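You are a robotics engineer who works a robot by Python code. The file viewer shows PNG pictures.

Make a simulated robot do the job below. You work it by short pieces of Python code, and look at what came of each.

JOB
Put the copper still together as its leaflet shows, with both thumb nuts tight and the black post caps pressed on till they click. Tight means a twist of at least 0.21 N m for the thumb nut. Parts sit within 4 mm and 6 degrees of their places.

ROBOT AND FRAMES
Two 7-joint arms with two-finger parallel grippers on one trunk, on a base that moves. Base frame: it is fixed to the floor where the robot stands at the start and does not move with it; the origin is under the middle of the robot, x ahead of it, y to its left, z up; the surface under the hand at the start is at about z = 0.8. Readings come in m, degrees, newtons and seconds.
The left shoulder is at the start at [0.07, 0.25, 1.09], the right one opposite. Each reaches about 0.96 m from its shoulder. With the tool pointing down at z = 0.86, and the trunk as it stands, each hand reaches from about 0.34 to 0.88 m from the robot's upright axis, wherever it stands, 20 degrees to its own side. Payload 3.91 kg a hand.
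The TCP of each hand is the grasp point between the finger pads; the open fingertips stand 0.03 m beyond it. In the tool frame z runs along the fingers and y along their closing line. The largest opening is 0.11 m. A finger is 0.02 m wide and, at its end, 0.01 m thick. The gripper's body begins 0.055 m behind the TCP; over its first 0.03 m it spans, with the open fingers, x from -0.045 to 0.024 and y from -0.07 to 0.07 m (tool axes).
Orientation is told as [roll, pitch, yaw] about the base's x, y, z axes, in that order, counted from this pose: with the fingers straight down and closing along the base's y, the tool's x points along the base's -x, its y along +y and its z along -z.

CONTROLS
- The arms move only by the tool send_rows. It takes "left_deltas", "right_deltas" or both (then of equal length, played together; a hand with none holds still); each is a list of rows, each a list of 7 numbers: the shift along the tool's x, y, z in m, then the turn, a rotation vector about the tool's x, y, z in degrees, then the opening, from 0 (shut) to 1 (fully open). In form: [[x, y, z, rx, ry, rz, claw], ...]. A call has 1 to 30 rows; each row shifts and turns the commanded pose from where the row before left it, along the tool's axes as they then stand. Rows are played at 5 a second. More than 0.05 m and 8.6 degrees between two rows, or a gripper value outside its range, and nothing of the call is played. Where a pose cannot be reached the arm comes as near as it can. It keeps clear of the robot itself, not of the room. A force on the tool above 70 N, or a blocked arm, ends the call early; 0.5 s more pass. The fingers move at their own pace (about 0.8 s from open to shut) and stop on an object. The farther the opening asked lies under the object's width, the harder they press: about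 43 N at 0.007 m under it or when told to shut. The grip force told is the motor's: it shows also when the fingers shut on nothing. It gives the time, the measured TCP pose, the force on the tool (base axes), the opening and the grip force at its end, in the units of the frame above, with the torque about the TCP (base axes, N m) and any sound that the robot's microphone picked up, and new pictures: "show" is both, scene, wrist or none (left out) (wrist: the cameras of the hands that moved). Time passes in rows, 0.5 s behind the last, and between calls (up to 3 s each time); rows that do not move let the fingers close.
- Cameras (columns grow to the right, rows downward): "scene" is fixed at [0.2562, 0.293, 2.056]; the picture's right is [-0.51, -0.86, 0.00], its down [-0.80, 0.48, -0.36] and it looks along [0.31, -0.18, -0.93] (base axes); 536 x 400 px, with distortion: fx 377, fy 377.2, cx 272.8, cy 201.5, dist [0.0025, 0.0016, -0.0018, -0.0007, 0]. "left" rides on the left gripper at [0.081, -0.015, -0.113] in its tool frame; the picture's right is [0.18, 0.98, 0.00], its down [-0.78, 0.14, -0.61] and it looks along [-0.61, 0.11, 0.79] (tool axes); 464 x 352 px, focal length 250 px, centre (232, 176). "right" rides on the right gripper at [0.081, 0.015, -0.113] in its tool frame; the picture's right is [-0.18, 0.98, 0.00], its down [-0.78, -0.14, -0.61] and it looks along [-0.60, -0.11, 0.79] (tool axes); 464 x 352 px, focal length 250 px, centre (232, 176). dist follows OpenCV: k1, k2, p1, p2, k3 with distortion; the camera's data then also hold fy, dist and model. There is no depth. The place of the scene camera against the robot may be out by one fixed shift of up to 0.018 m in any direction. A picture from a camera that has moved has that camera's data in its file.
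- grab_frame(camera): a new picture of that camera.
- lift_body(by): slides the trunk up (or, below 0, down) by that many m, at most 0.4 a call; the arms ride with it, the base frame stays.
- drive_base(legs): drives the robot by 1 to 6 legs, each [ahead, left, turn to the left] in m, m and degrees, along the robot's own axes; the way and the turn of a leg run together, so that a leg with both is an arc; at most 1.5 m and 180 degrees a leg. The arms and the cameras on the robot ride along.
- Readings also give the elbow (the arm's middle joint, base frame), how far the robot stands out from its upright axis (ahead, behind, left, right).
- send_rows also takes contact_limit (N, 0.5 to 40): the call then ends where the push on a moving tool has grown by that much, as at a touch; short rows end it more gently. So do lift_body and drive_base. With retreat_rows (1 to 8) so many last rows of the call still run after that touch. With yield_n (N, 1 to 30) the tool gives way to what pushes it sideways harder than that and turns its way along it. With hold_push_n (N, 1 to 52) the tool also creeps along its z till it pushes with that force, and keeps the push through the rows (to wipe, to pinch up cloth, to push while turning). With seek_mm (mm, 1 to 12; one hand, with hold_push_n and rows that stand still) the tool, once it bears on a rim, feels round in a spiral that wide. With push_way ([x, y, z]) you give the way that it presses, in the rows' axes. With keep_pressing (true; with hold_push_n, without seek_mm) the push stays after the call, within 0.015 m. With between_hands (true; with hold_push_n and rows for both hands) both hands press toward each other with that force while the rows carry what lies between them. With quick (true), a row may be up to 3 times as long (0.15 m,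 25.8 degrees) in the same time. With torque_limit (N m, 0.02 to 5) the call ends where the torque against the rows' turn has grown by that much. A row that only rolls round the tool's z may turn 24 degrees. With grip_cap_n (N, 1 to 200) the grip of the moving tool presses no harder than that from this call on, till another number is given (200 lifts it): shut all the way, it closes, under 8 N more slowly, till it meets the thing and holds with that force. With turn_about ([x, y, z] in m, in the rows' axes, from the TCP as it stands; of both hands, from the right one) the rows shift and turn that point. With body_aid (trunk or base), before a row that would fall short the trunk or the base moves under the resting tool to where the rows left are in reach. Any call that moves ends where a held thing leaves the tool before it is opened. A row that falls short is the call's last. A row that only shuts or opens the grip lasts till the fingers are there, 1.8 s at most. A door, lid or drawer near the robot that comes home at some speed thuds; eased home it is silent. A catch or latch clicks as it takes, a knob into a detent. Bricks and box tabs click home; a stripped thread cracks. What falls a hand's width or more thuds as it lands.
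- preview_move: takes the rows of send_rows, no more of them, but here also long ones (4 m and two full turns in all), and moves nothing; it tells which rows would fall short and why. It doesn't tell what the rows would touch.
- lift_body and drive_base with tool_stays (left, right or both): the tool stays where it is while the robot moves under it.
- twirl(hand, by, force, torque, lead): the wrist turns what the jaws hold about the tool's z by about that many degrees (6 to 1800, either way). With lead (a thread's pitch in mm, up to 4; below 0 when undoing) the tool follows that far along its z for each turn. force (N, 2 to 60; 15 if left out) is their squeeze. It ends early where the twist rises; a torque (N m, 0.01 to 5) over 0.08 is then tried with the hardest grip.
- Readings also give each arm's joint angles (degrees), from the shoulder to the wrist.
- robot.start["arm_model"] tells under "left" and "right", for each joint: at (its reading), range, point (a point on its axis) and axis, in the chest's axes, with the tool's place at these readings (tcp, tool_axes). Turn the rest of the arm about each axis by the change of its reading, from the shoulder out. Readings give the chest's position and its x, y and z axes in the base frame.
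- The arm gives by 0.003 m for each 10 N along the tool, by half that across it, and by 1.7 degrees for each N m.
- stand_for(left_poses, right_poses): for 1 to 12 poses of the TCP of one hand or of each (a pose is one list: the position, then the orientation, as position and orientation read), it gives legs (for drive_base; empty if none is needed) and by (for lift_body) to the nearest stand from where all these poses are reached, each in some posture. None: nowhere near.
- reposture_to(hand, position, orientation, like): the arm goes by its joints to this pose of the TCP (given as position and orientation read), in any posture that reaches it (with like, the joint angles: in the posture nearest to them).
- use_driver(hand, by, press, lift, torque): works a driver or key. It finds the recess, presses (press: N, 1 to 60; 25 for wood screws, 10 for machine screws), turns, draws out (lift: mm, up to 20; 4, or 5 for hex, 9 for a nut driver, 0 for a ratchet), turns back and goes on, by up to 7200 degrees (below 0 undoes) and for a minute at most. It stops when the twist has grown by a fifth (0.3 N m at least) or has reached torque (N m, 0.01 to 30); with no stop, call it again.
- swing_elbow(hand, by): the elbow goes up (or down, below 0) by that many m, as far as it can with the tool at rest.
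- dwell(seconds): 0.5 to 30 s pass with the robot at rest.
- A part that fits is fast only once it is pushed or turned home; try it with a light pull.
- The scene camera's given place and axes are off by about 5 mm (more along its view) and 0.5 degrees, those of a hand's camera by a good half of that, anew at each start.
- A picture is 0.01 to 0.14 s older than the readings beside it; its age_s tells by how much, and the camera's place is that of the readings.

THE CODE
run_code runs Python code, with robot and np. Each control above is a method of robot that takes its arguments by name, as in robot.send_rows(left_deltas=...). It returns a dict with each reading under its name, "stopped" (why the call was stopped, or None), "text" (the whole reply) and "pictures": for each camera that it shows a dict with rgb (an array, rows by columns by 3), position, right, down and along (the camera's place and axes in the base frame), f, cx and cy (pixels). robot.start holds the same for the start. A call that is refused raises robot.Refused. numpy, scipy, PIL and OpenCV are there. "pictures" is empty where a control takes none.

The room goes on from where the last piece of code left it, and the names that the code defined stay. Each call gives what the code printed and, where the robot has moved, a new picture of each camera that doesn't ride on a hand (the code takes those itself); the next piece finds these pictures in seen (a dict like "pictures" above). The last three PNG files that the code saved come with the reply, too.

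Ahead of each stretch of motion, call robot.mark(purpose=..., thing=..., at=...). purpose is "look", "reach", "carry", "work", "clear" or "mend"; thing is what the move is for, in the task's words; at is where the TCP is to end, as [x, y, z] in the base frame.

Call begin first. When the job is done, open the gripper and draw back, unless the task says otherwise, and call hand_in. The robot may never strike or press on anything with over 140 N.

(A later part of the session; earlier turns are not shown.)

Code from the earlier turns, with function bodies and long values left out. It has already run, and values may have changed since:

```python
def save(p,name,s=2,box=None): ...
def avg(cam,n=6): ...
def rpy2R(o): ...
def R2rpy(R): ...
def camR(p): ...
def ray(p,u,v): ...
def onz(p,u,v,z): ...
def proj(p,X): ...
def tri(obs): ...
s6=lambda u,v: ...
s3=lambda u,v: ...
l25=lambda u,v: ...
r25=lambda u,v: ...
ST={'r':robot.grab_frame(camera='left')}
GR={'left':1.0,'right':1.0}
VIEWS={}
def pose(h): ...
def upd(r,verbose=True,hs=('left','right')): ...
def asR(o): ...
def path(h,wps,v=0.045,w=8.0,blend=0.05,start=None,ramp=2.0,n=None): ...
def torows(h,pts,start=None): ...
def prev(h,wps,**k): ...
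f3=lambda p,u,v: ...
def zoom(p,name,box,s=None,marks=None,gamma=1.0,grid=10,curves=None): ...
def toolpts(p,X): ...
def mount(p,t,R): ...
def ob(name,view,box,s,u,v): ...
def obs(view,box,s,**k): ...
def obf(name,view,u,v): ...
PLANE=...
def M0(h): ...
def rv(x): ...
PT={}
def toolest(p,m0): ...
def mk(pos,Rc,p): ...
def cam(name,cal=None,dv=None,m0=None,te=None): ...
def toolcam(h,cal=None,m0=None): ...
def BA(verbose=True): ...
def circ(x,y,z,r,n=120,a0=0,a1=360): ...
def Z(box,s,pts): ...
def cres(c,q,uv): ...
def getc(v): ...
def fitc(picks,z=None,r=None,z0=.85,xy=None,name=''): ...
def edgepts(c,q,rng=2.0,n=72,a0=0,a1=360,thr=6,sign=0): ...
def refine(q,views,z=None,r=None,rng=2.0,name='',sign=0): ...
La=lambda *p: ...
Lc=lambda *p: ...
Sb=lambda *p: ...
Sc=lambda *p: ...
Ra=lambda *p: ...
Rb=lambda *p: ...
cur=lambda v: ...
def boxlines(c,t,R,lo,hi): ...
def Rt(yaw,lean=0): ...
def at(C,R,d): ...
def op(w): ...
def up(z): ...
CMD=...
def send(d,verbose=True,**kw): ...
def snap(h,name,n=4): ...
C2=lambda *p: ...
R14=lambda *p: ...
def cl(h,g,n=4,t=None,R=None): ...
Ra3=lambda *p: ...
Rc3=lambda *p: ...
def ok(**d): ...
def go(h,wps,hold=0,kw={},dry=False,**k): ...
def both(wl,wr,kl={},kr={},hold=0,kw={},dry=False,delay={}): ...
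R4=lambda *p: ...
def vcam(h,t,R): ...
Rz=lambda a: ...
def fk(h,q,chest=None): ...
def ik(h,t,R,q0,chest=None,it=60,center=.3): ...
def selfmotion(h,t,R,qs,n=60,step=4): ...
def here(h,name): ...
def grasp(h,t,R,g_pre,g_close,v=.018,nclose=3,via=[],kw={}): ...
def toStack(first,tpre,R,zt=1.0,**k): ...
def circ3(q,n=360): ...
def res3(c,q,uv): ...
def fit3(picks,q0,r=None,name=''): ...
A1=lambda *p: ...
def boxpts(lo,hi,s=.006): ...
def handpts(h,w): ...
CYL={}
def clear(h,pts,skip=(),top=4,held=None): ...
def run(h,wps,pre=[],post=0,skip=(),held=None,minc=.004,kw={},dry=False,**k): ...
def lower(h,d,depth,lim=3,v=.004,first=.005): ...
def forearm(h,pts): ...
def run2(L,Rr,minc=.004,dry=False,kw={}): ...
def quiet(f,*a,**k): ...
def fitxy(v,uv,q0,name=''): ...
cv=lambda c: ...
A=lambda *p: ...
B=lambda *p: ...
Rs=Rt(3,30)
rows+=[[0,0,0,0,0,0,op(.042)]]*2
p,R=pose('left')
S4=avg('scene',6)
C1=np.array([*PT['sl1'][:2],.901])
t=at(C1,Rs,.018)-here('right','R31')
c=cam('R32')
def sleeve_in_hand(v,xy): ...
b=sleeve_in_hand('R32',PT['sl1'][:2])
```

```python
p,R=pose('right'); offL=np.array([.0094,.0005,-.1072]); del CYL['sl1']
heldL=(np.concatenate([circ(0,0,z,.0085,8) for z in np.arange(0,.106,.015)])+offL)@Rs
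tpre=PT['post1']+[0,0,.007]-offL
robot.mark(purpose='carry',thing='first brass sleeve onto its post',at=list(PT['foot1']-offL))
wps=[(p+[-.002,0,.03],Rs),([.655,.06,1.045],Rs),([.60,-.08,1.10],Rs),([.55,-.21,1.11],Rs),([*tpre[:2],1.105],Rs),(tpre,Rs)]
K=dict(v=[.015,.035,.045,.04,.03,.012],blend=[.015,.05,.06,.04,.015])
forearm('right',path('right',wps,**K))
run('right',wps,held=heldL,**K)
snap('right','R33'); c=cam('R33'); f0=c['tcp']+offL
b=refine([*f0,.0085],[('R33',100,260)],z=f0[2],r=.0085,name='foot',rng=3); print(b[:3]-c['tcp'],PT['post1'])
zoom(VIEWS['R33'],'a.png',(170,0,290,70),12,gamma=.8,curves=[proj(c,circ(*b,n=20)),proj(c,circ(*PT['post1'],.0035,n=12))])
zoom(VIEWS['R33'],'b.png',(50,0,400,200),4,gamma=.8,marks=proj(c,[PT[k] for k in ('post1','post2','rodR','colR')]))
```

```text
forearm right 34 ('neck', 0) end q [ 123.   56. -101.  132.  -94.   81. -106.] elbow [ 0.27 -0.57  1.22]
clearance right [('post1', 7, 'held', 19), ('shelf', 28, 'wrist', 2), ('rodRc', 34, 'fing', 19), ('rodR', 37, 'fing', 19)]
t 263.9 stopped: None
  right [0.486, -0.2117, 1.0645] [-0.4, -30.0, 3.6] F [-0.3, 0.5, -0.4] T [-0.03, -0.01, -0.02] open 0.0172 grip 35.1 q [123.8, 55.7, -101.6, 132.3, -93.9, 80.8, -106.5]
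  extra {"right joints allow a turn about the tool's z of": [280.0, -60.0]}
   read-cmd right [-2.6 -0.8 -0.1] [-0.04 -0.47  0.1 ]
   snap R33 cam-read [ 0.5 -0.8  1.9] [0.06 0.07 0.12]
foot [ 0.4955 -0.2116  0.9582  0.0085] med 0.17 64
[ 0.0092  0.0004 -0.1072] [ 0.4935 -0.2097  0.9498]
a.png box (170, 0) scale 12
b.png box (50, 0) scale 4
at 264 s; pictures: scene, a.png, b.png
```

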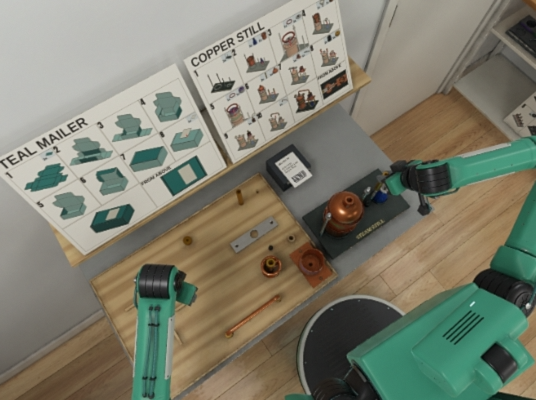

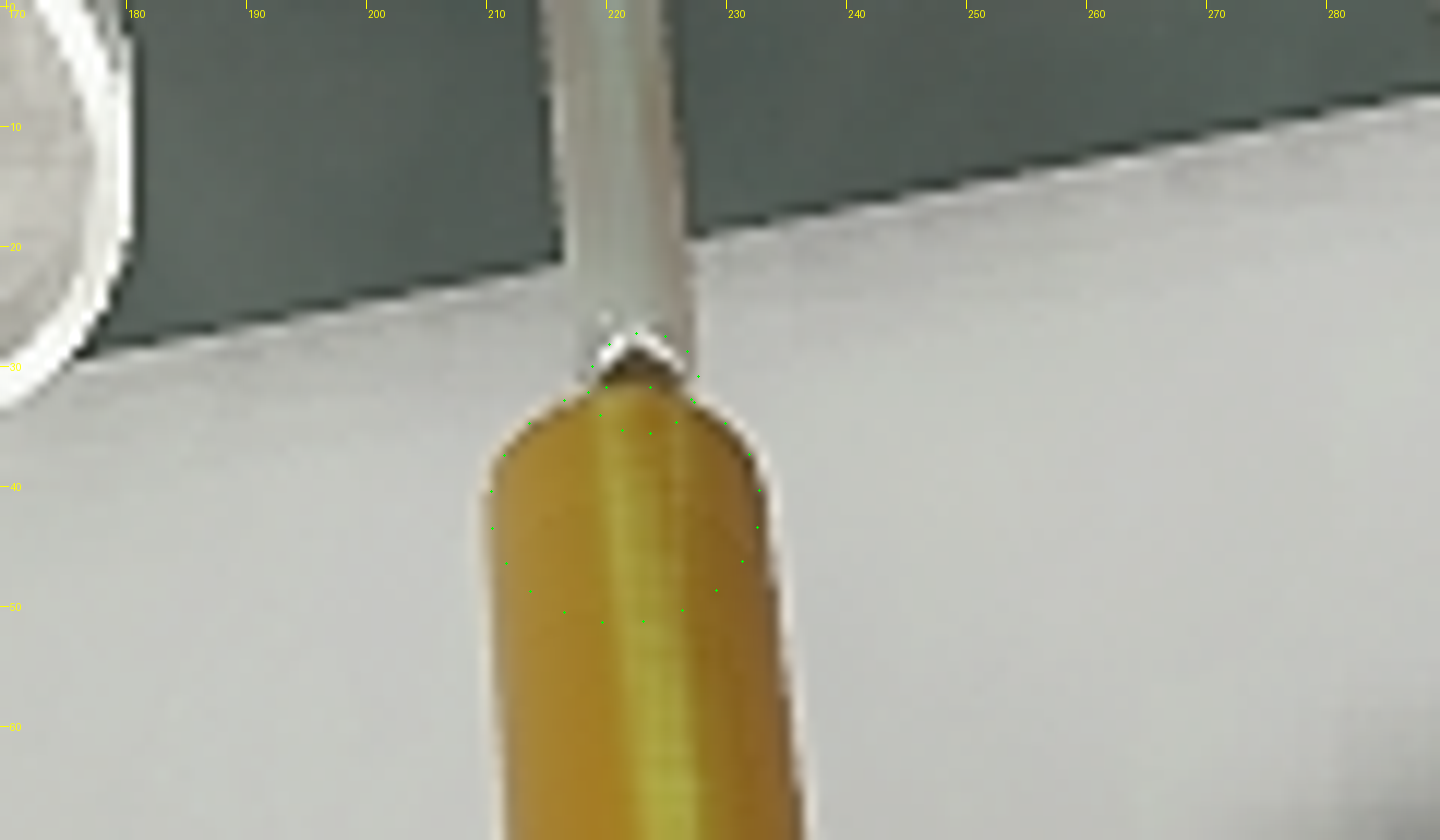

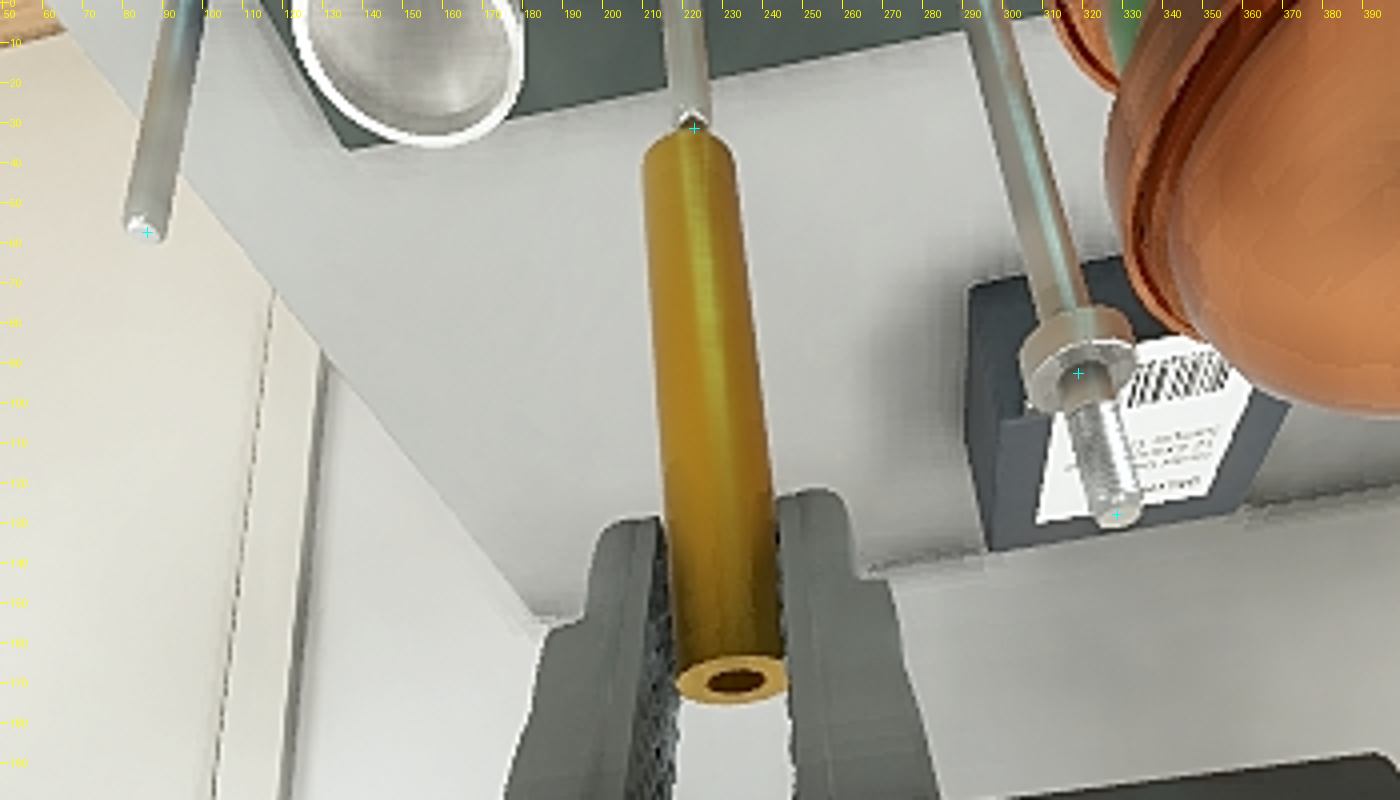

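```python
pts=path('right',[(pose('right')[0]+[-.002,.0015,-.125],Rs)],v=.01); clear('right',pts,skip=('post1',))
lower('right',[-.002,.0015],.128,lim=5,v=.005,first=.003)
snap('right','R34'); c=cam('R34'); print(c['tcp']+offL)
zoom(VIEWS['R34'],'b.png',(100,0,350,200),5,gamma=.8,marks=proj(c,[PT[k] for k in ('post1','foot1','foot2')]))
```

```text
clearance right [('rodRc', 5, 'body', 11), ('rodR', 11, 'body', 9), ('funnel', 19, 'fing', 13), ('boiler', 24, 'body', 14)]
t 269.9 stopped: stopped in row 27 (right hand): the force on the tool changed by as much as was asked; the commanded pose now lies on the row's line, as far along as the tool got
  right [0.485, -0.2107, 0.9427] [-0.4, -30.0, 3.6] F [-0.8, 0.3, -1.3] T [0.0, 0.03, 0.03] open 0.0172 grip 35.7 q [111.6, 55.6, -110.6, 137.2, -114.1, 73.8, -97.5]
  extra {"right joints allow a turn about the tool's z of": [280.0, -80.0], 'stopped in row 27 (right hand)': "the force on the tool changed by as much as was asked; the commanded pose now lies on the row's line, as far along as the tool got"}
   read-cmd right [ 1.  -0.5  6.2] [0. 0. 0.]
moved [  -1.     1.  -121.8]
   snap R34 cam-read [-0.3 -0.3  0.1] [ 0.11 -0.07  0.16]
[ 0.4943 -0.2102  0.8356]
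b.png box (100, 0) scale 5
at 270 s; pictures: scene, b.png
```

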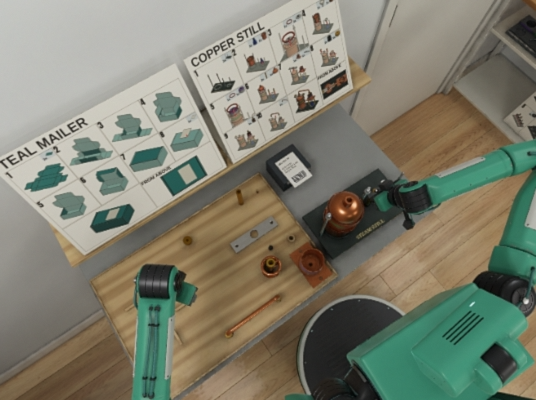

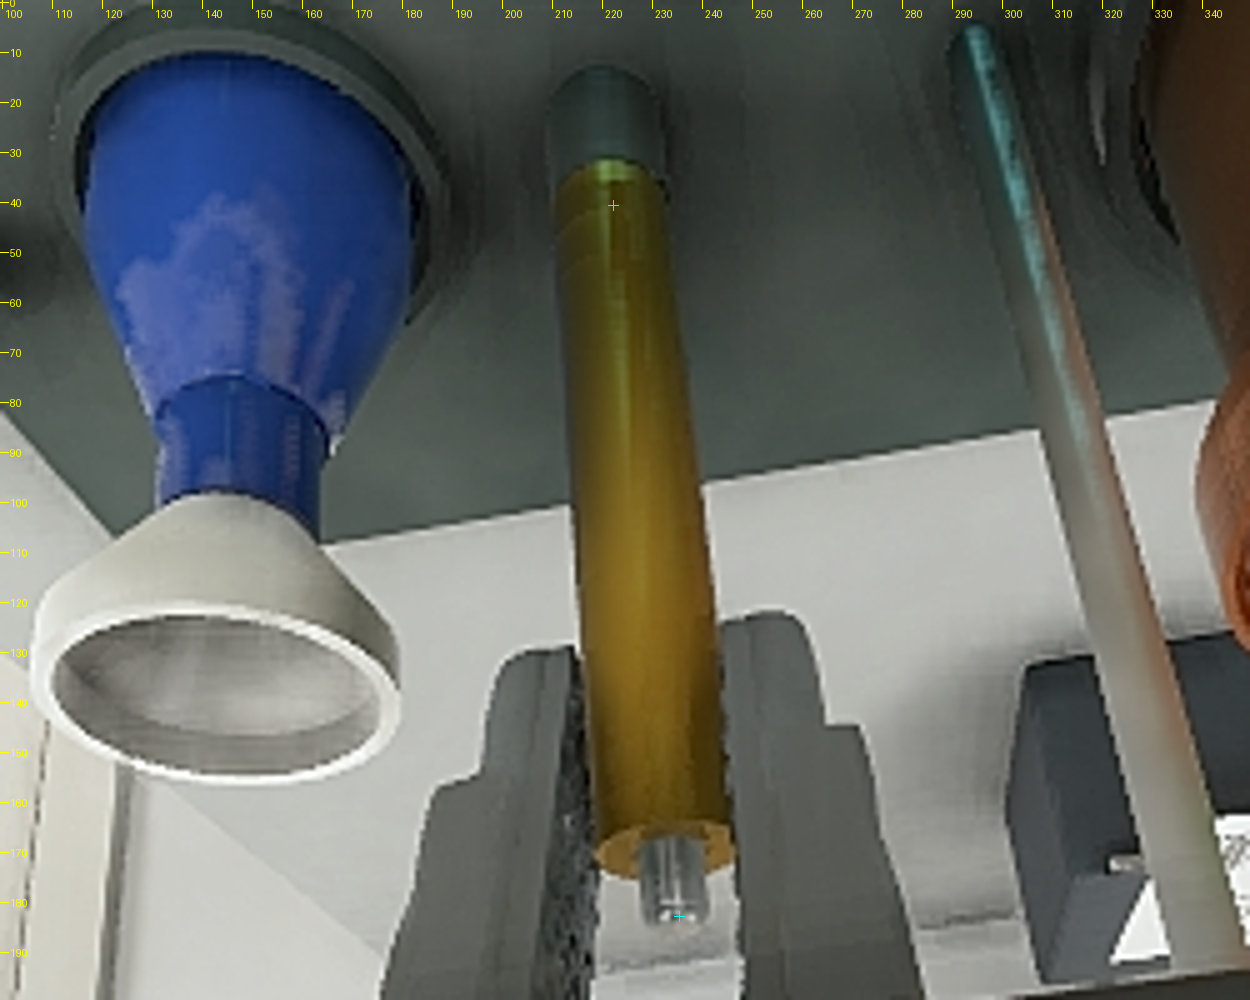

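```python
CYL['sl1']=(*PT['post1'][:2],.0085,.81,.9415)
p,R=pose('right'); C2_=np.array([*PT['sl2'][:2],.901])
robot.mark(purpose='clear',thing='first brass sleeve',at=list(p+[-.02,0,.05]))
GR['right']=op(.03); robot.mark(purpose='reach',thing='second brass sleeve',at=list(at(C2_,Rs,.018)))
wps=[(p+[-.02,-.003,.045],Rs),([.475,-.22,1.11],Rs,op(.036)),([.60,-.10,1.125],Rs),([.655,.16,1.03],Rs),(at(C2_,Rs,.018+.08),Rs),(at(C2_,Rs,.018+.045),Rs)]
K=dict(v=[.02,.04,.045,.045,.03,.018],blend=[.02,.04,.06,.05,.02])
forearm('right',path('right',wps,**K))
run('right',wps,pre=[[0,0,0,0,0,0,op(.03)]]*2,skip=('sl1','post1'),**K)
snap('right','R35'); c=cam('R35')
b=refine([*PT['sl2'][:2],.8075,.0085],[('R35',100,260)],z=.8075,r=.0085,name='foot',rng=4)
tp=refine([*PT['sl2'],.0043],['R35'],z=.9132,name='top hole',rng=3,sign=1)
zoom(VIEWS['R35'],'a.png',(150,0,330,190),5,gamma=.8,marks=proj(c,[PT['sl2'],[*PT['sl2'][:2],.8075]]))
```

```text
forearm right 56 ('neck', 20) end q [ 103.   -8. -106.   65. -100.   70. -106.] elbow [ 0.45 -0.18  1.18]
clearance right [('rodRc', 8, 'body', 0), ('funnel', 9, 'fing', 0), ('rodR', 13, 'body', 0), ('sl2', 24, 'fing', 20)]
t 275.2 stopped: None
  right [0.6981, 0.1643, 0.954] [0.1, -30.1, 3.0] F [-0.5, -0.5, 0.0] T [-0.01, -0.01, -0.01] open 0.0361 grip 0.1 q [103.6, -7.1, -105.5, 66.2, -99.9, 69.8, -105.4]
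  extra {"right joints allow a turn about the tool's z of": [300.0, -60.0]}
   read-cmd right [-0.4  1.9 -1.6] [ 0.09 -0.1   0.05]
   snap R35 cam-read [-0.2 -1.4  1.8] [ 0.01 -0.03 -0.02]
foot [0.7294 0.1643 0.8075 0.0085] med 0.19 72
top hole [0.7298 0.1643 0.9132 0.0044] med 0.13 72
a.png box (150, 0) scale 5
at 275 s; pictures: scene, a.png
```

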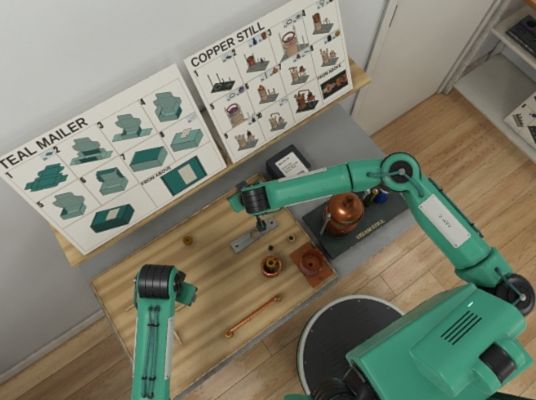

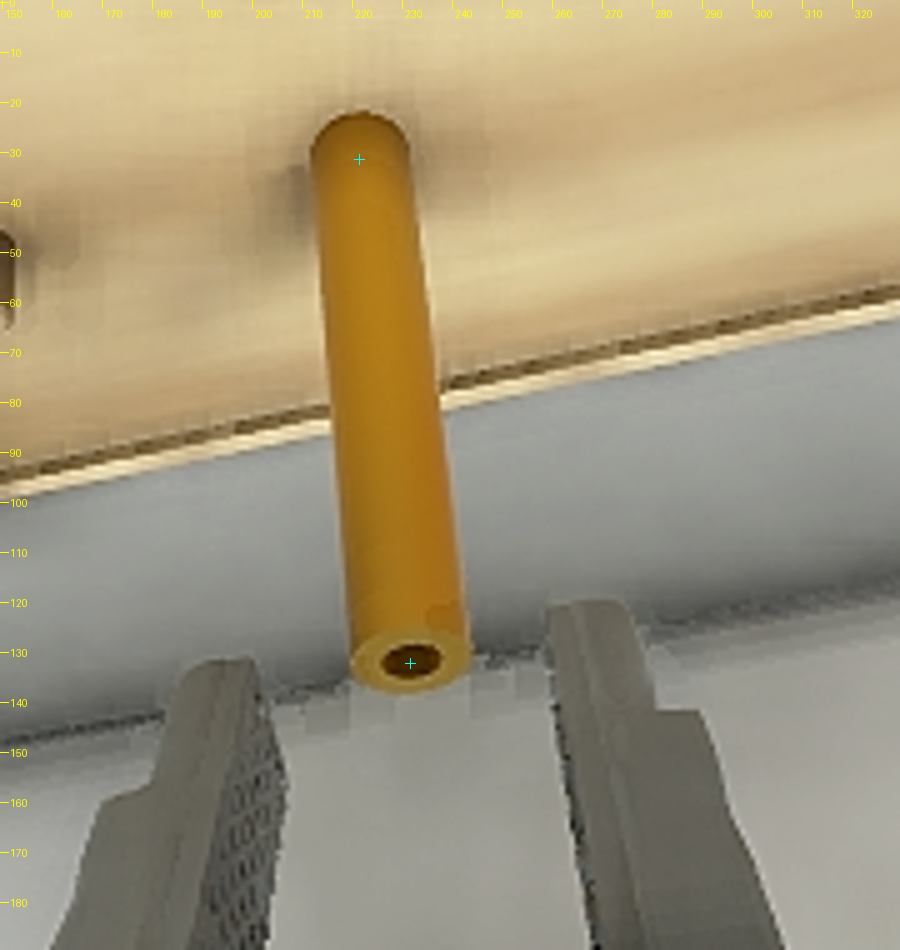

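```python
C2_=np.array([.7297,.1643,.901]); t=at(C2_,Rs,.018)-here('right','R35')
grasp('right',t,Rs,op(.028),op(.009),v=.015)
snap('right','R36'); c=cam('R36')
b=sleeve_in_hand('R36',C2_[:2]); offL=b[:3]-c['tcp']; print(offL)
assert .015<ST['r']['right_opening']<.019 and abs(offL[1])<.003
p,R=pose('right'); del CYL['sl2']; offL[1]=.0005
tpre=PT['post2']+[0,0,.007]-offL
robot.mark(purpose='carry',thing='second brass sleeve onto its post',at=list(PT['foot2']-offL))
wps=[(p+[0,0,.045],Rs),([.655,.11,1.045],Rs),([.60,-.08,1.10],Rs),([.55,-.31,1.11],Rs),([*tpre[:2],1.105],Rs),(tpre,Rs)]
K=dict(v=[.015,.035,.045,.045,.03,.012],blend=[.012,.05,.06,.04,.015])
forearm('right',path('right',wps,**K))
run('right',wps,held=heldL,**K)
snap('right','R37'); c=cam('R37'); f0=c['tcp']+offL
b=refine([*f0,.0085],[('R37',100,260)],z=f0[2],r=.0085,name='foot',rng=3); print(b[:3]-c['tcp'],PT['post2'])
zoom(VIEWS['R37'],'a.png',(170,0,290,70),12,gamma=.8,curves=[proj(c,circ(*b,n=20)),proj(c,circ(*PT['post2'],.0035,n=12))])
zoom(VIEWS['R37'],'b.png',(114,0,464,200),4,gamma=.8,marks=proj(c,[PT[k] for k in ('post1','post2','rodR','colR')]))
```

```text
t 277.3 stopped: None
  right [0.7211, 0.1634, 0.9167] [-0.2, -29.8, 3.1] F [-0.2, 1.0, 2.1] T [0.02, 0.01, 0.0] open 0.0173 grip 36.3 q [99.6, -9.0, -107.2, 60.1, -101.1, 67.0, -108.4]
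  extra {'left_mean force': [0.07, 0.02, 0.08], 'right_mean force': [0.04, -0.01, 0.49], "right joints allow a turn about the tool's z of": [300.0, -60.0]}
   read-cmd right [-0.1  0.8 -0.5] [-0.09  0.1   0.05]
   snap R36 cam-read [0.3 1.4 0.9] [ 0.01  0.01 -0.03]
foot [0.7292 0.1645 0.8075 0.0085] med 0.18 72
[ 0.0079  0.0004 -0.1096]
forearm right 28 ('neck', 0) end q [ 123.   73. -101.  130.  -94.   82. -126.] elbow [ 0.19 -0.62  1.16]
clearance right [('post2', 9, 'held', 22), ('shelf', 21, 'wrist', 2), ('funnel', 52, 'held', 22), ('boiler', 56, 'held', 12)]
t 283.0 stopped: None
  right [0.4898, -0.3225, 1.0636] [0.4, -30.1, 2.5] F [-0.2, 1.2, -1.0] T [-0.02, -0.01, 0.0] open 0.0173 grip 36.4 q [126.0, 73.1, -104.0, 130.7, -93.4, 81.1, -124.6]
  extra {"right joints allow a turn about the tool's z of": [290.0, -40.0]}
   read-cmd right [-0.2  0.3 -2.4] [ 0.26  0.01 -0.25]
   snap R37 cam-read [-1.1  0.3 -0.5] [ 0.05  0.03 -0.04]
foot [ 0.4977 -0.3211  0.9537  0.0085] med 0.19 71
[ 0.0084  0.0013 -0.1096] [ 0.4985 -0.3214  0.95  ]
a.png box (170, 0) scale 12
b.png box (114, 0) scale 4
at 283 s; pictures: scene, a.png, b.png
```

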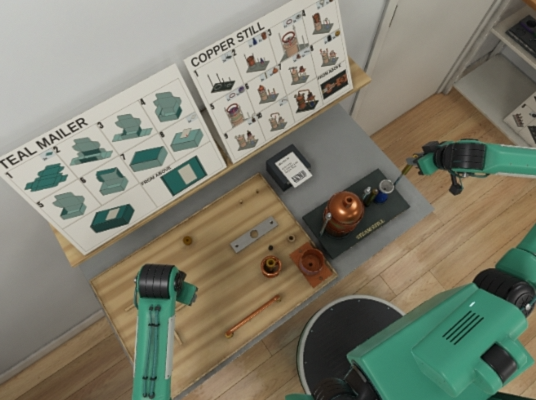

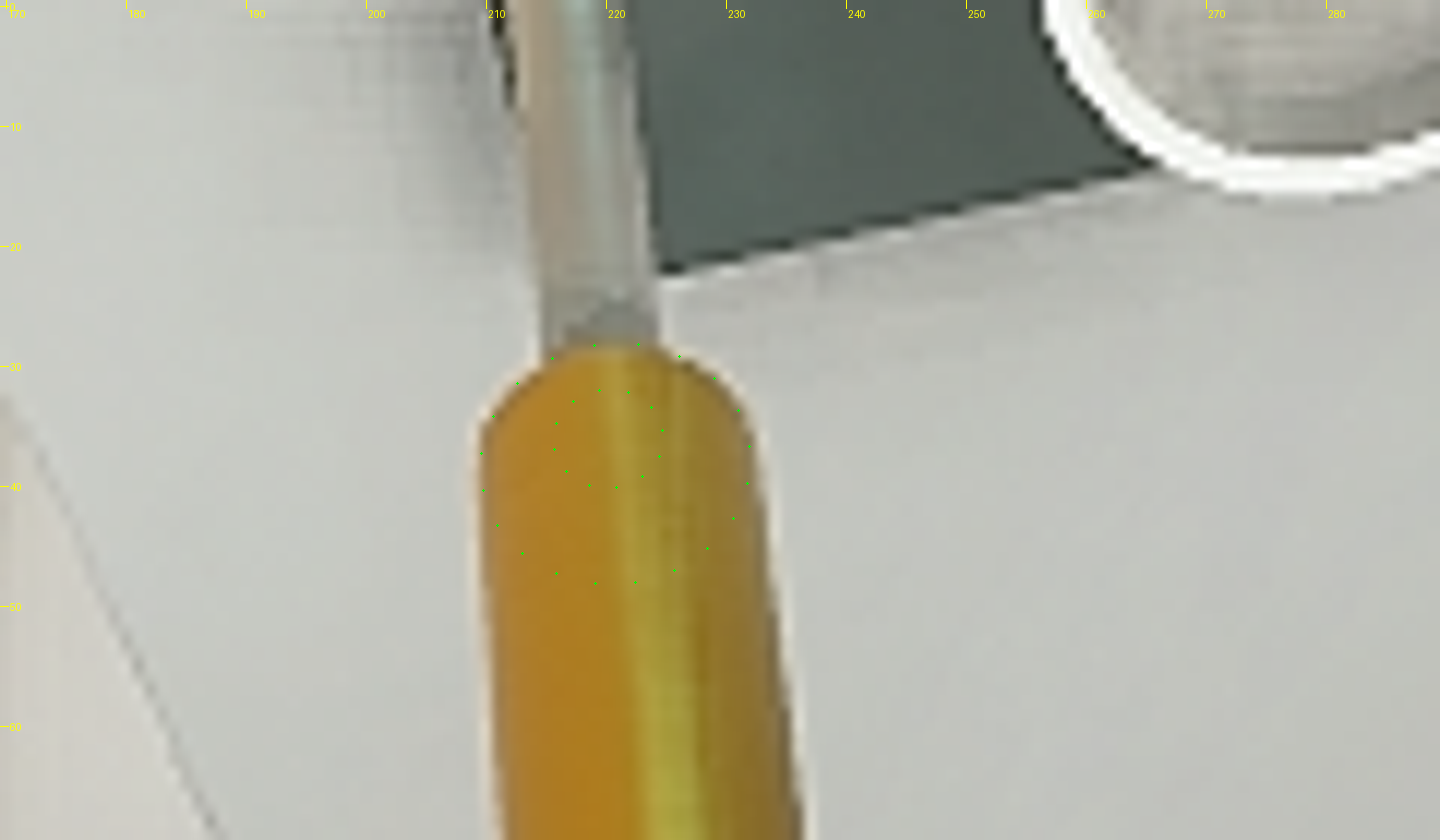

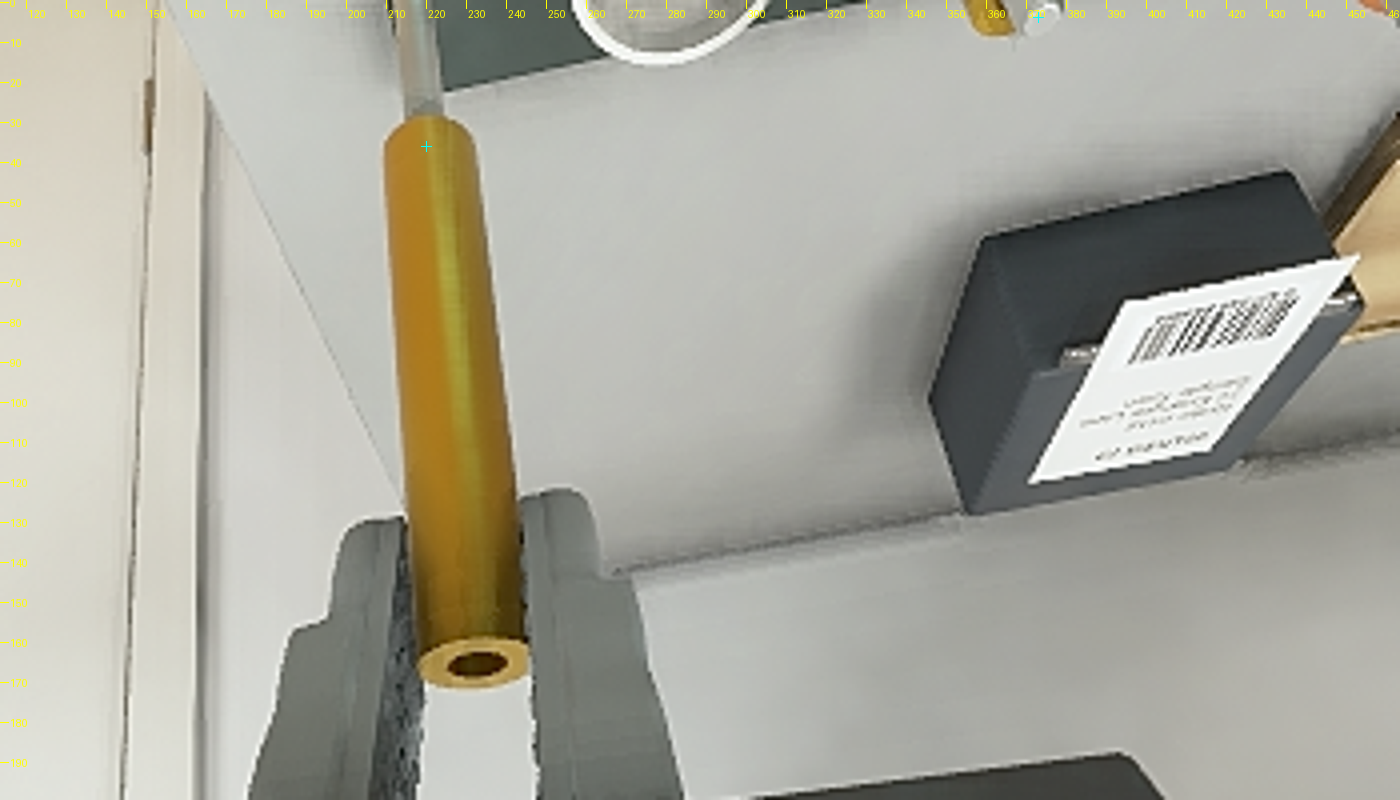

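```python
p,R=pose('right'); CMD['right']=(p,R); Q=rv(np.radians([-.35,0,0])); R2=Q@R
d=np.array([.0008,-.0002,0])+offL-Q@offL
r=go('right',[(p+d+[0,0,-.001],R2),(p+d+[0,0,-.124],R2)],v=.005,ramp=1,blend=0,kw=dict(contact_limit=5))
snap('right','R38'); c=cam('R38'); print(c['tcp']+offL)
zoom(VIEWS['R38'],'b.png',(150,0,464,200),4,gamma=.8,marks=proj(c,[PT[k] for k in ('post1','foot1','foot2','post2')]))
```

```text
t 285.8 stopped: stopped in row 12 (right hand): the force on the tool changed by as much as was asked; the commanded pose now lies on the row's line, as far along as the tool got
  right [0.4897, -0.3212, 1.0186] [-0.4, -30.7, 2.9] F [2.6, 0.1, 0.1] T [-0.06, -0.21, 0.02] open 0.0173 grip 35.8 q [120.7, 74.4, -105.9, 133.7, -100.8, 77.6, -122.1]
  extra {"right joints allow a turn about the tool's z of": [290.0, -50.0], 'stopped in row 12 (right hand)': "the force on the tool changed by as much as was asked; the commanded pose now lies on the row's line, as far along as the tool got"}
   read-cmd right [-0.9  0.8 79. ] [-0.31 -0.63 -0.  ]
   snap R38 cam-read [0.1 0.9 1.3] [-0.05 -0.   -0.1 ]
[ 0.4977 -0.3204  0.9096]
b.png box (150, 0) scale 4
at 286 s; pictures: scene, b.png
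```

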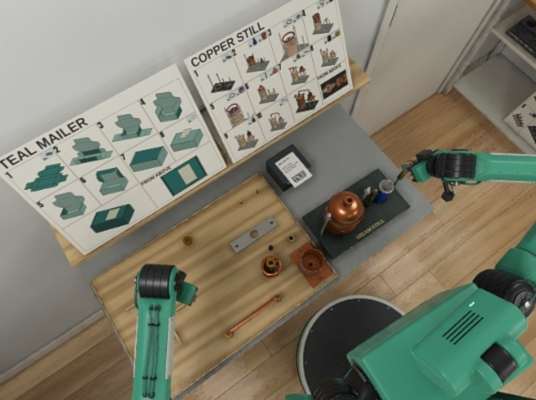

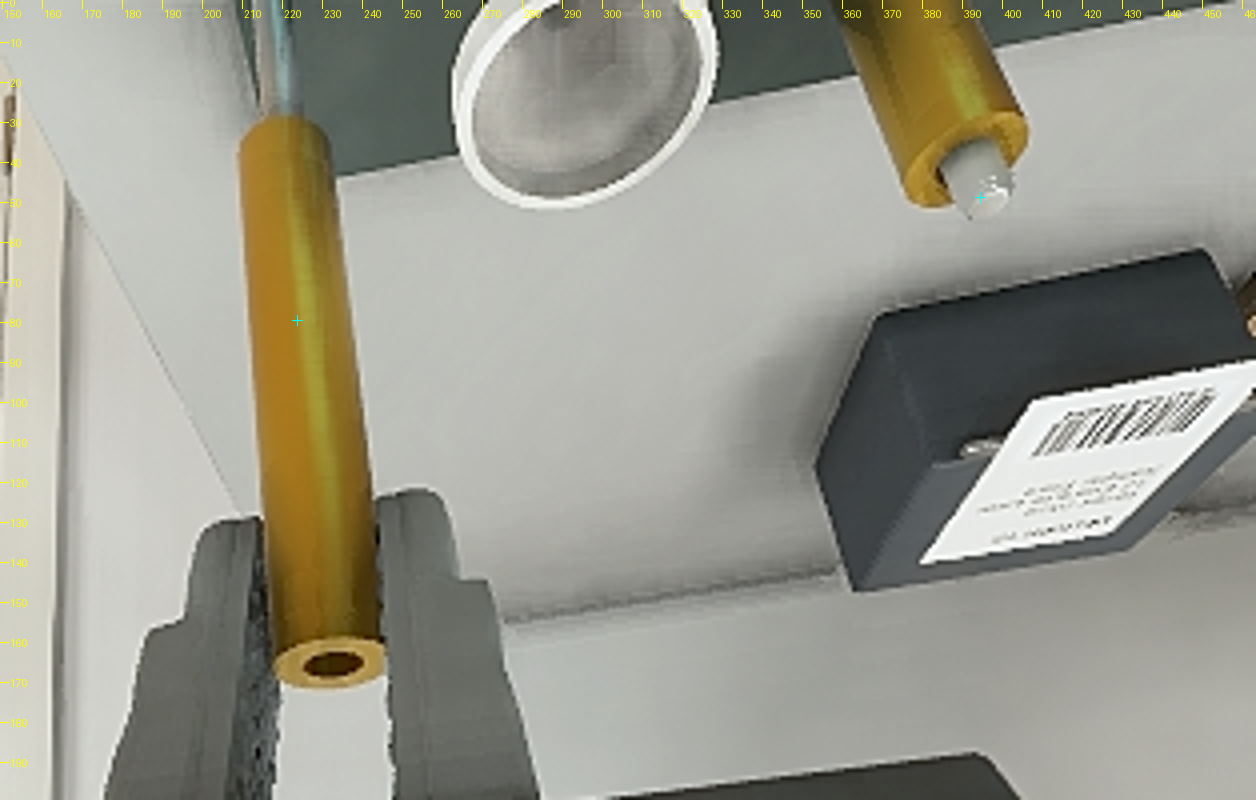

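```python
lower('right',[.0015,0],.08,lim=7,v=.005,first=.002)
snap('right','R39'); c=cam('R39'); print(c['tcp']+offL)
zoom(VIEWS['R39'],'b.png',(150,0,464,200),4,gamma=.8,marks=proj(c,[PT[k] for k in ('post1','foot1','foot2','post2')]))
```

```text
t 289.9 stopped: stopped in row 18 (right hand): the force on the tool changed by as much as was asked; the commanded pose now lies on the row's line, as far along as the tool got
  right [0.4914, -0.3218, 0.9446] [-0.1, -30.2, 2.6] F [1.2, 0.8, 0.0] T [0.03, -0.01, 0.0] open 0.0173 grip 36.1 q [111.4, 75.4, -109.6, 135.2, -111.9, 71.1, -118.7]
  extra {"right joints allow a turn about the tool's z of": [290.0, -50.0], 'stopped in row 18 (right hand)': "the force on the tool changed by as much as was asked; the commanded pose now lies on the row's line, as far along as the tool got"}
   read-cmd right [ 0.2 -0.6  6. ] [ 0.23  0.51 -0.15]
moved [  1.7  -0.6 -74. ]
   snap R39 cam-read [-0.2 -1.4 -0.5] [-0.06  0.01  0.05]
[ 0.4993 -0.322   0.8347]
b.png box (150, 0) scale 4
at 290 s; pictures: scene, b.png
```

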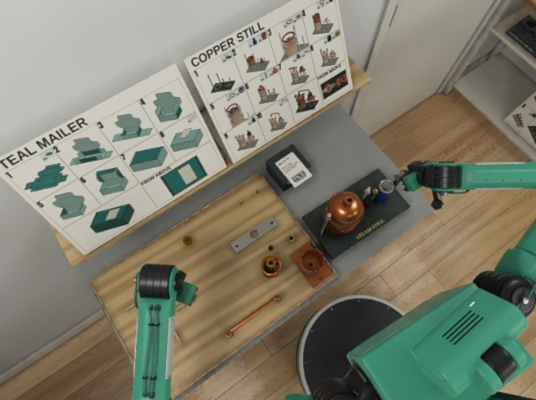

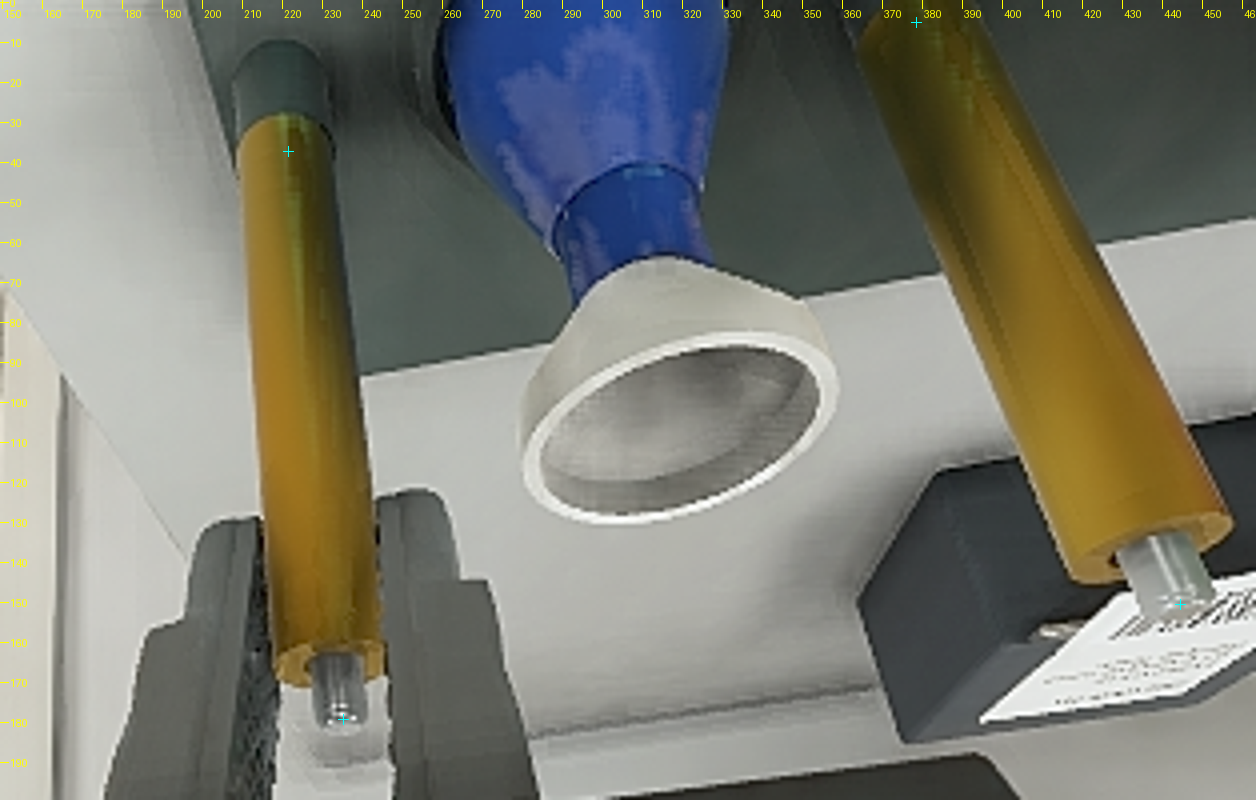

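```python
import inspect
print(CYL)
print(PT)
print(pose('left'),pose('right'))
```

```text
{'rodL': (np.float64(0.48386721463394317), np.float64(-0.00878289405722094), 0.004, 0.81, 1.046), 'rodLc': (np.float64(0.48386721463394317), np.float64(-0.00878289405722094), 0.011, 1.012, 1.02), 'rodR': (np.float64(0.4902953819232273), np.float64(-0.15300741334501336), 0.004, 0.81, 1.046), 'rodRc': (np.float64(0.4902953819232273), np.float64(-0.15300741334501336), 0.011, 1.012, 1.02), 'post1': (np.float64(0.49319221320632667), np.float64(-0.2097390022990918), 0.0035, 0.81, 0.951), 'post2': (np.float64(0.498236874499365), np.float64(-0.32133084776208976), 0.0035, 0.81, 0.951), 'boiler': (0.4877, -0.0802, 0.056, 0.81, 0.9805), 'flask': (0.496, -0.2655, 0.012, 0.81, 0.886), 'coil': (0.472, 0.193, 0.032, 0.8, 0.895), 'coiltop': (0.472, 0.193, 0.014, 0.8, 0.921), 'cond': (0.418, 0.073, 0.038, 0.8, 0.884), 'label': (0.7, -0.05, 0.07, 0.8, 0.89), 'pipeA': (0.375, 0.24, 0.012, 0.8, 0.87), 'pipeB': (0.36, 0.33, 0.012, 0.8, 0.87), 'pipeC': (0.35, 0.42, 0.012, 0.8, 0.87), 'funnel': (0.4955, -0.266, 0.023, 0.89, 0.913), 'domeA': (0.4875, -0.0802, 0.047, 0.98, 1.005), 'domeB': (0.4875, -0.0802, 0.035, 1.0, 1.022), 'neck': (0.4875, -0.0802, 0.0125, 1.0, 1.052), 'sl1': (np.float64(0.49354438832818803), np.float64(-0.20968874088946318), 0.0085, 0.81, 0.9415)}
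{'baseNR': array([ 0.4108, -0.3385,  0.8148]), 'baseFR': array([ 0.5882, -0.3305,  0.8147]), 'post2': array([ 0.4985, -0.3214,  0.95  ]), 'post1': array([ 0.4935, -0.2097,  0.9498]), 'rodR': array([ 0.4909, -0.1527,  1.0461]), 'colR': array([ 0.4906, -0.1531,  1.0202]), 'ringS': array([ 0.4919, -0.2621,  0.825 ]), 'foot2': array([ 0.4986, -0.3214,  0.8354]), 'foot1': array([ 0.4934, -0.2096,  0.8353]), 'rodRb': array([ 0.4908, -0.1527,  0.8148]), 'baseFL': array([0.5714, 0.0074, 0.8148]), 'rodL': array([ 0.484 , -0.0088,  1.0458]), 'colL': array([ 0.4837, -0.0087,  1.0201]), 'rodLb': array([ 0.484 , -0.0088,  0.8148]), 'barh1': array([0.6094, 0.1104, 0.8161]), 'barh0': array([0.6036, 0.1818, 0.8161]), 'barh2': array([0.598 , 0.2538, 0.8161]), 'barc1': array([0.63  , 0.0981, 0.816 ]), 'barc2': array([0.6169, 0.2703, 0.816 ]), 'barc3': array([0.5775, 0.2661, 0.816 ]), 'barc4': array([0.5902, 0.094 , 0.8161]), 'cap1': array([0.5331, 0.1582, 0.8211]), 'funnel': array([0.5236, 0.0827, 0.8528]), 'condh1': array([0.4738, 0.0774, 0.8127]), 'condc1': array([0.4892, 0.0377, 0.8126]), 'condc2': array([0.4821, 0.1181, 0.8127]), 'lab1': array([ 0.6663, -0.0885,  0.8741]), 'lab2': array([ 0.6585, -0.012 ,  0.874 ]), 'trayFR': array([0.7983, 0.0511, 0.8107]), 'dome': array([0.6979, 0.2786, 0.8836]), 'nut1': array([0.6988, 0.3879, 0.8231]), 'nut2': array([0.4642, 0.6685, 0.823 ]), 'cap2': array([0.4688, 0.5915, 0.8211]), 'knob': array([0.3668, 0.5484, 0.8265]), 'gask1': array([0.5606, 0.5085, 0.8156]), 'gask2': array([0.5506, 0.6392, 0.8156]), 'st1': array([0.4068, 0.6419, 0.816 ]), 'st2': array([0.464 , 0.6456, 0.816 ]), 'lf1': array([ 0.7503, -0.2533,  1.1427]), 'shelfR': array([ 0.754 , -0.3229,  1.1357]), 'lf2': array([ 0.7838, -0.2373,  1.2015]), 'lf3': array([ 0.7712, -0.1466,  1.2033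]), 'lf4': array([0.7672, 0.0506, 1.2168]), 'bknob': array([0.6757, 0.6121, 0.8639]), 'trayFL': array([0.744 , 0.7269, 0.8108]), 'condh2': array([0.362 , 0.0679, 0.8127]), 'condc3': array([0.3541, 0.0271, 0.8125]), 'condc4': array([0.3472, 0.1076, 0.8126]), 'flask': array([0.3713, 0.1648, 0.8782]), 'trayNR': array([0.34  , 0.014 , 0.8133]), 'sl1': array([0.7353, 0.0942, 0.9132]), 'sl2': array([0.73  , 0.164 , 0.9132])}
(array([0.5002, 0.4504, 1.0621]), array([[-0.6388,  0.7694, -0.0036],
       [ 0.7694,  0.6388,  0.0016],
       [ 0.0035, -0.0017, -1.    ]])) (array([ 0.4914, -0.3218,  0.9446]), array([[-0.8634, -0.0445,  0.5026],
       [-0.0392,  0.999 ,  0.0211],
       [-0.503 , -0.0015, -0.8643]]))
at 290 s; pictures: none, as the robot has not moved
```

```python
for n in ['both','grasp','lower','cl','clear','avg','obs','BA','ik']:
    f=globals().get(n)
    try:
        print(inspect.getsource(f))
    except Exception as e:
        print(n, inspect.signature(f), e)
print(list(VIEWS))
s=robot.grab_frame(camera='scene')
print(type(s), s.keys())
```

```text
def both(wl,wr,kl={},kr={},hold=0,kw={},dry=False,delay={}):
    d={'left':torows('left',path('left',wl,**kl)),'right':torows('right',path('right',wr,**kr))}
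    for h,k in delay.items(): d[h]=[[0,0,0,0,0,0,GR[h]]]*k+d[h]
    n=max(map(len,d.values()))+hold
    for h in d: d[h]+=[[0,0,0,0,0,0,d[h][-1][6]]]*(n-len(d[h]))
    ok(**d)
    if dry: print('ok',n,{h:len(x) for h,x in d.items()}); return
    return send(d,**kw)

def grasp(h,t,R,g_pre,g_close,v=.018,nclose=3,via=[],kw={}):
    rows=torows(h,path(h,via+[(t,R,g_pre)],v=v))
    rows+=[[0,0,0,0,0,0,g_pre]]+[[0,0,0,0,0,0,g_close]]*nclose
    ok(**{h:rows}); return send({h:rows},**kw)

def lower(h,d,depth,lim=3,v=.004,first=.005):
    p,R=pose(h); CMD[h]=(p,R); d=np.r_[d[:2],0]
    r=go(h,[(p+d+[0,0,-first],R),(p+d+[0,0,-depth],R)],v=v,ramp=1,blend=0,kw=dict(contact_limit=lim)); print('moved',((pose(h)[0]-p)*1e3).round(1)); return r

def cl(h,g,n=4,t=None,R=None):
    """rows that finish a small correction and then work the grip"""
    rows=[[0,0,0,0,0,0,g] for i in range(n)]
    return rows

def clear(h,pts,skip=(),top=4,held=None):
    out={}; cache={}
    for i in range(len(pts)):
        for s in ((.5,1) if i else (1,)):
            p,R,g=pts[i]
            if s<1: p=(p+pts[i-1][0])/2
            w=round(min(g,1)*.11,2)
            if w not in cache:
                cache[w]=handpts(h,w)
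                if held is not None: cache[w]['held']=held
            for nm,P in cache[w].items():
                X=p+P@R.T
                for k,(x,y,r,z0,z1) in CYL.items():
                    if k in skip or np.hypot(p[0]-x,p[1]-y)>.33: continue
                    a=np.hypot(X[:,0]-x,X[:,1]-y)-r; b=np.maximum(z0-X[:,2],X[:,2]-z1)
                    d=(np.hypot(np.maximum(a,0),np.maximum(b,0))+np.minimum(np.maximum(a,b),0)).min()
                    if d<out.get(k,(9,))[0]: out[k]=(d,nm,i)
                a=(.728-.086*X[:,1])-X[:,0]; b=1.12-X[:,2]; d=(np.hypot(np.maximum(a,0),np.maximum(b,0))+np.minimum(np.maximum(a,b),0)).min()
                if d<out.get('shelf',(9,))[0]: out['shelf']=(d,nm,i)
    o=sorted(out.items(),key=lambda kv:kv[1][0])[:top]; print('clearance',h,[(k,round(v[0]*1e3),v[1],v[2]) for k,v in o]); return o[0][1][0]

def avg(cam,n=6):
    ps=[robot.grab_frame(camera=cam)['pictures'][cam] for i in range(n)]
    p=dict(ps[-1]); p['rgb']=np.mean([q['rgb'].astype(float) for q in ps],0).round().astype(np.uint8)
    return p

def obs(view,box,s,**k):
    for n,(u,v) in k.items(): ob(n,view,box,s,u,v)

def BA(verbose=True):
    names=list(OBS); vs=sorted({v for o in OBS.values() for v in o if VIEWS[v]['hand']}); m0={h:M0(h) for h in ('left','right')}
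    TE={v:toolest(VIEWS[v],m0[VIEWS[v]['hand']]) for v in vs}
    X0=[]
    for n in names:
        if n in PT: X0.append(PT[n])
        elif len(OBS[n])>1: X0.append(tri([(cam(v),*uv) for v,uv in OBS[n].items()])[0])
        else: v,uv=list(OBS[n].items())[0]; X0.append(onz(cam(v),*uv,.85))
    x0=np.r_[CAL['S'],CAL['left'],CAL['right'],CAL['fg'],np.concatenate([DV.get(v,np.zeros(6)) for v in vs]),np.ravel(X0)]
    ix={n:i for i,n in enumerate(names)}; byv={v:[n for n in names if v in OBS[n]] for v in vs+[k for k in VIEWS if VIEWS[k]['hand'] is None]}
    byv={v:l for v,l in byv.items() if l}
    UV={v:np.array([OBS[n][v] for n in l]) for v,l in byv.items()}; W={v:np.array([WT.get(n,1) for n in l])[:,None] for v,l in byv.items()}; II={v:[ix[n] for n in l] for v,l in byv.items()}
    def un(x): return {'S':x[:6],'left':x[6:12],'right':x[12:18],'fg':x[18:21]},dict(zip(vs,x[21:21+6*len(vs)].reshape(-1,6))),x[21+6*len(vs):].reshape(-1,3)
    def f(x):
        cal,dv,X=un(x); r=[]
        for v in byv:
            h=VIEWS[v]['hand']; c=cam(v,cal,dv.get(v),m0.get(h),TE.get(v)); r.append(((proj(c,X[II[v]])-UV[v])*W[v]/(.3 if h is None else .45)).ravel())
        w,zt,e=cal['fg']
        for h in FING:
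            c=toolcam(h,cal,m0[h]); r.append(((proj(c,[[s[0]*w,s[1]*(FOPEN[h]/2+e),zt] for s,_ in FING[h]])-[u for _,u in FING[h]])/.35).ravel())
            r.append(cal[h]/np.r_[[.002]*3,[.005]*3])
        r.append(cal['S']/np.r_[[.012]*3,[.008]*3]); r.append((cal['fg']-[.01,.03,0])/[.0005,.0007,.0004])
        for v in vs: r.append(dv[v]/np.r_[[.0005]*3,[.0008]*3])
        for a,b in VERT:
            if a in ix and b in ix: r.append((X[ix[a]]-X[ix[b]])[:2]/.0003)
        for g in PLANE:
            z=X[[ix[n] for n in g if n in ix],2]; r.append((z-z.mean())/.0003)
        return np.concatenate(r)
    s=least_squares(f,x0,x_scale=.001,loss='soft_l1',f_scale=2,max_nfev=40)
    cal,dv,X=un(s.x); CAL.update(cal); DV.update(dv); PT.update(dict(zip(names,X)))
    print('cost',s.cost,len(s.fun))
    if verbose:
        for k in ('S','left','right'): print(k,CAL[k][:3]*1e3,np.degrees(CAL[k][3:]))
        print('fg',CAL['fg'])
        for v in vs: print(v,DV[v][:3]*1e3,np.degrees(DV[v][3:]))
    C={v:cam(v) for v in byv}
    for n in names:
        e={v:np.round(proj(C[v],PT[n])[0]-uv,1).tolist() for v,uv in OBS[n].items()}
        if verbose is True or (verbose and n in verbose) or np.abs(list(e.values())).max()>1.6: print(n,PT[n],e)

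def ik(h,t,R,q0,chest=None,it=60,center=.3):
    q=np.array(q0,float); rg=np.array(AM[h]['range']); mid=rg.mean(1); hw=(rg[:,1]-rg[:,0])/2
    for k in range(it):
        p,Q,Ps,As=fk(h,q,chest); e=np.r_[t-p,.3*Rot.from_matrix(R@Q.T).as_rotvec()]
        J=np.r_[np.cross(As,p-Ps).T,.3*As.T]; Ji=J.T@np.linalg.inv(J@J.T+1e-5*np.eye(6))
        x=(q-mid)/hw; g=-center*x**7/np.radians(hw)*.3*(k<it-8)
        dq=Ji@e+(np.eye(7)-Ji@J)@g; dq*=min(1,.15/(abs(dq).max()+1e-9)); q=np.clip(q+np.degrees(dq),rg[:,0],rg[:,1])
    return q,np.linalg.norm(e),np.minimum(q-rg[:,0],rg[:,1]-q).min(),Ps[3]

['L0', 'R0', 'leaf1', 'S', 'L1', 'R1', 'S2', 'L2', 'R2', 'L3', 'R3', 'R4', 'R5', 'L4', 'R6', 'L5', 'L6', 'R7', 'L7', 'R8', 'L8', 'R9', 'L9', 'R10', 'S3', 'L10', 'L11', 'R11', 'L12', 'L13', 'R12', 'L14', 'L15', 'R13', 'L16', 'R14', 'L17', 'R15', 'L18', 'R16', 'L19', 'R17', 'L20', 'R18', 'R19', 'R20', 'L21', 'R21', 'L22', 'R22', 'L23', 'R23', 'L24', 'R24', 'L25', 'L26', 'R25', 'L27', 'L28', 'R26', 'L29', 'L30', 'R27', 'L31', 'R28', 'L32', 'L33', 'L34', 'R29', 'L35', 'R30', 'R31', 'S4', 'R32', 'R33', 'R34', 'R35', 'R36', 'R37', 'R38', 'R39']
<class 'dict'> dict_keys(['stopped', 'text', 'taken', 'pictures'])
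at 290 s; pictures: none, as the robot has not moved
```

```python
S5=avg('scene',8); S5['hand']=None; VIEWS['S5']=S5
zoom(S5,'s5.png',(0,0,536,400),3,grid=20)
print(VIEWS['leaf1'].keys(), VIEWS['leaf1']['rgb'].shape)
zoom(VIEWS['leaf1'],'lf.png',(0,0,464,352),3,grid=20)
import os; print([f for f in os.listdir('.') if 'lea' in f or 'lf' in f])
```

```text
s5.png box (0, 0) scale 3
dict_keys(['position', 'right', 'down', 'along', 'f', 'cx', 'cy', 'age_s', 'rgb', 'hand', 'tcp', 'R', 'open']) (352, 464, 3)
lf.png box (0, 0) scale 3
['leaf.png', 'lf.png']
at 290 s; pictures: s5.png, lf.png
```

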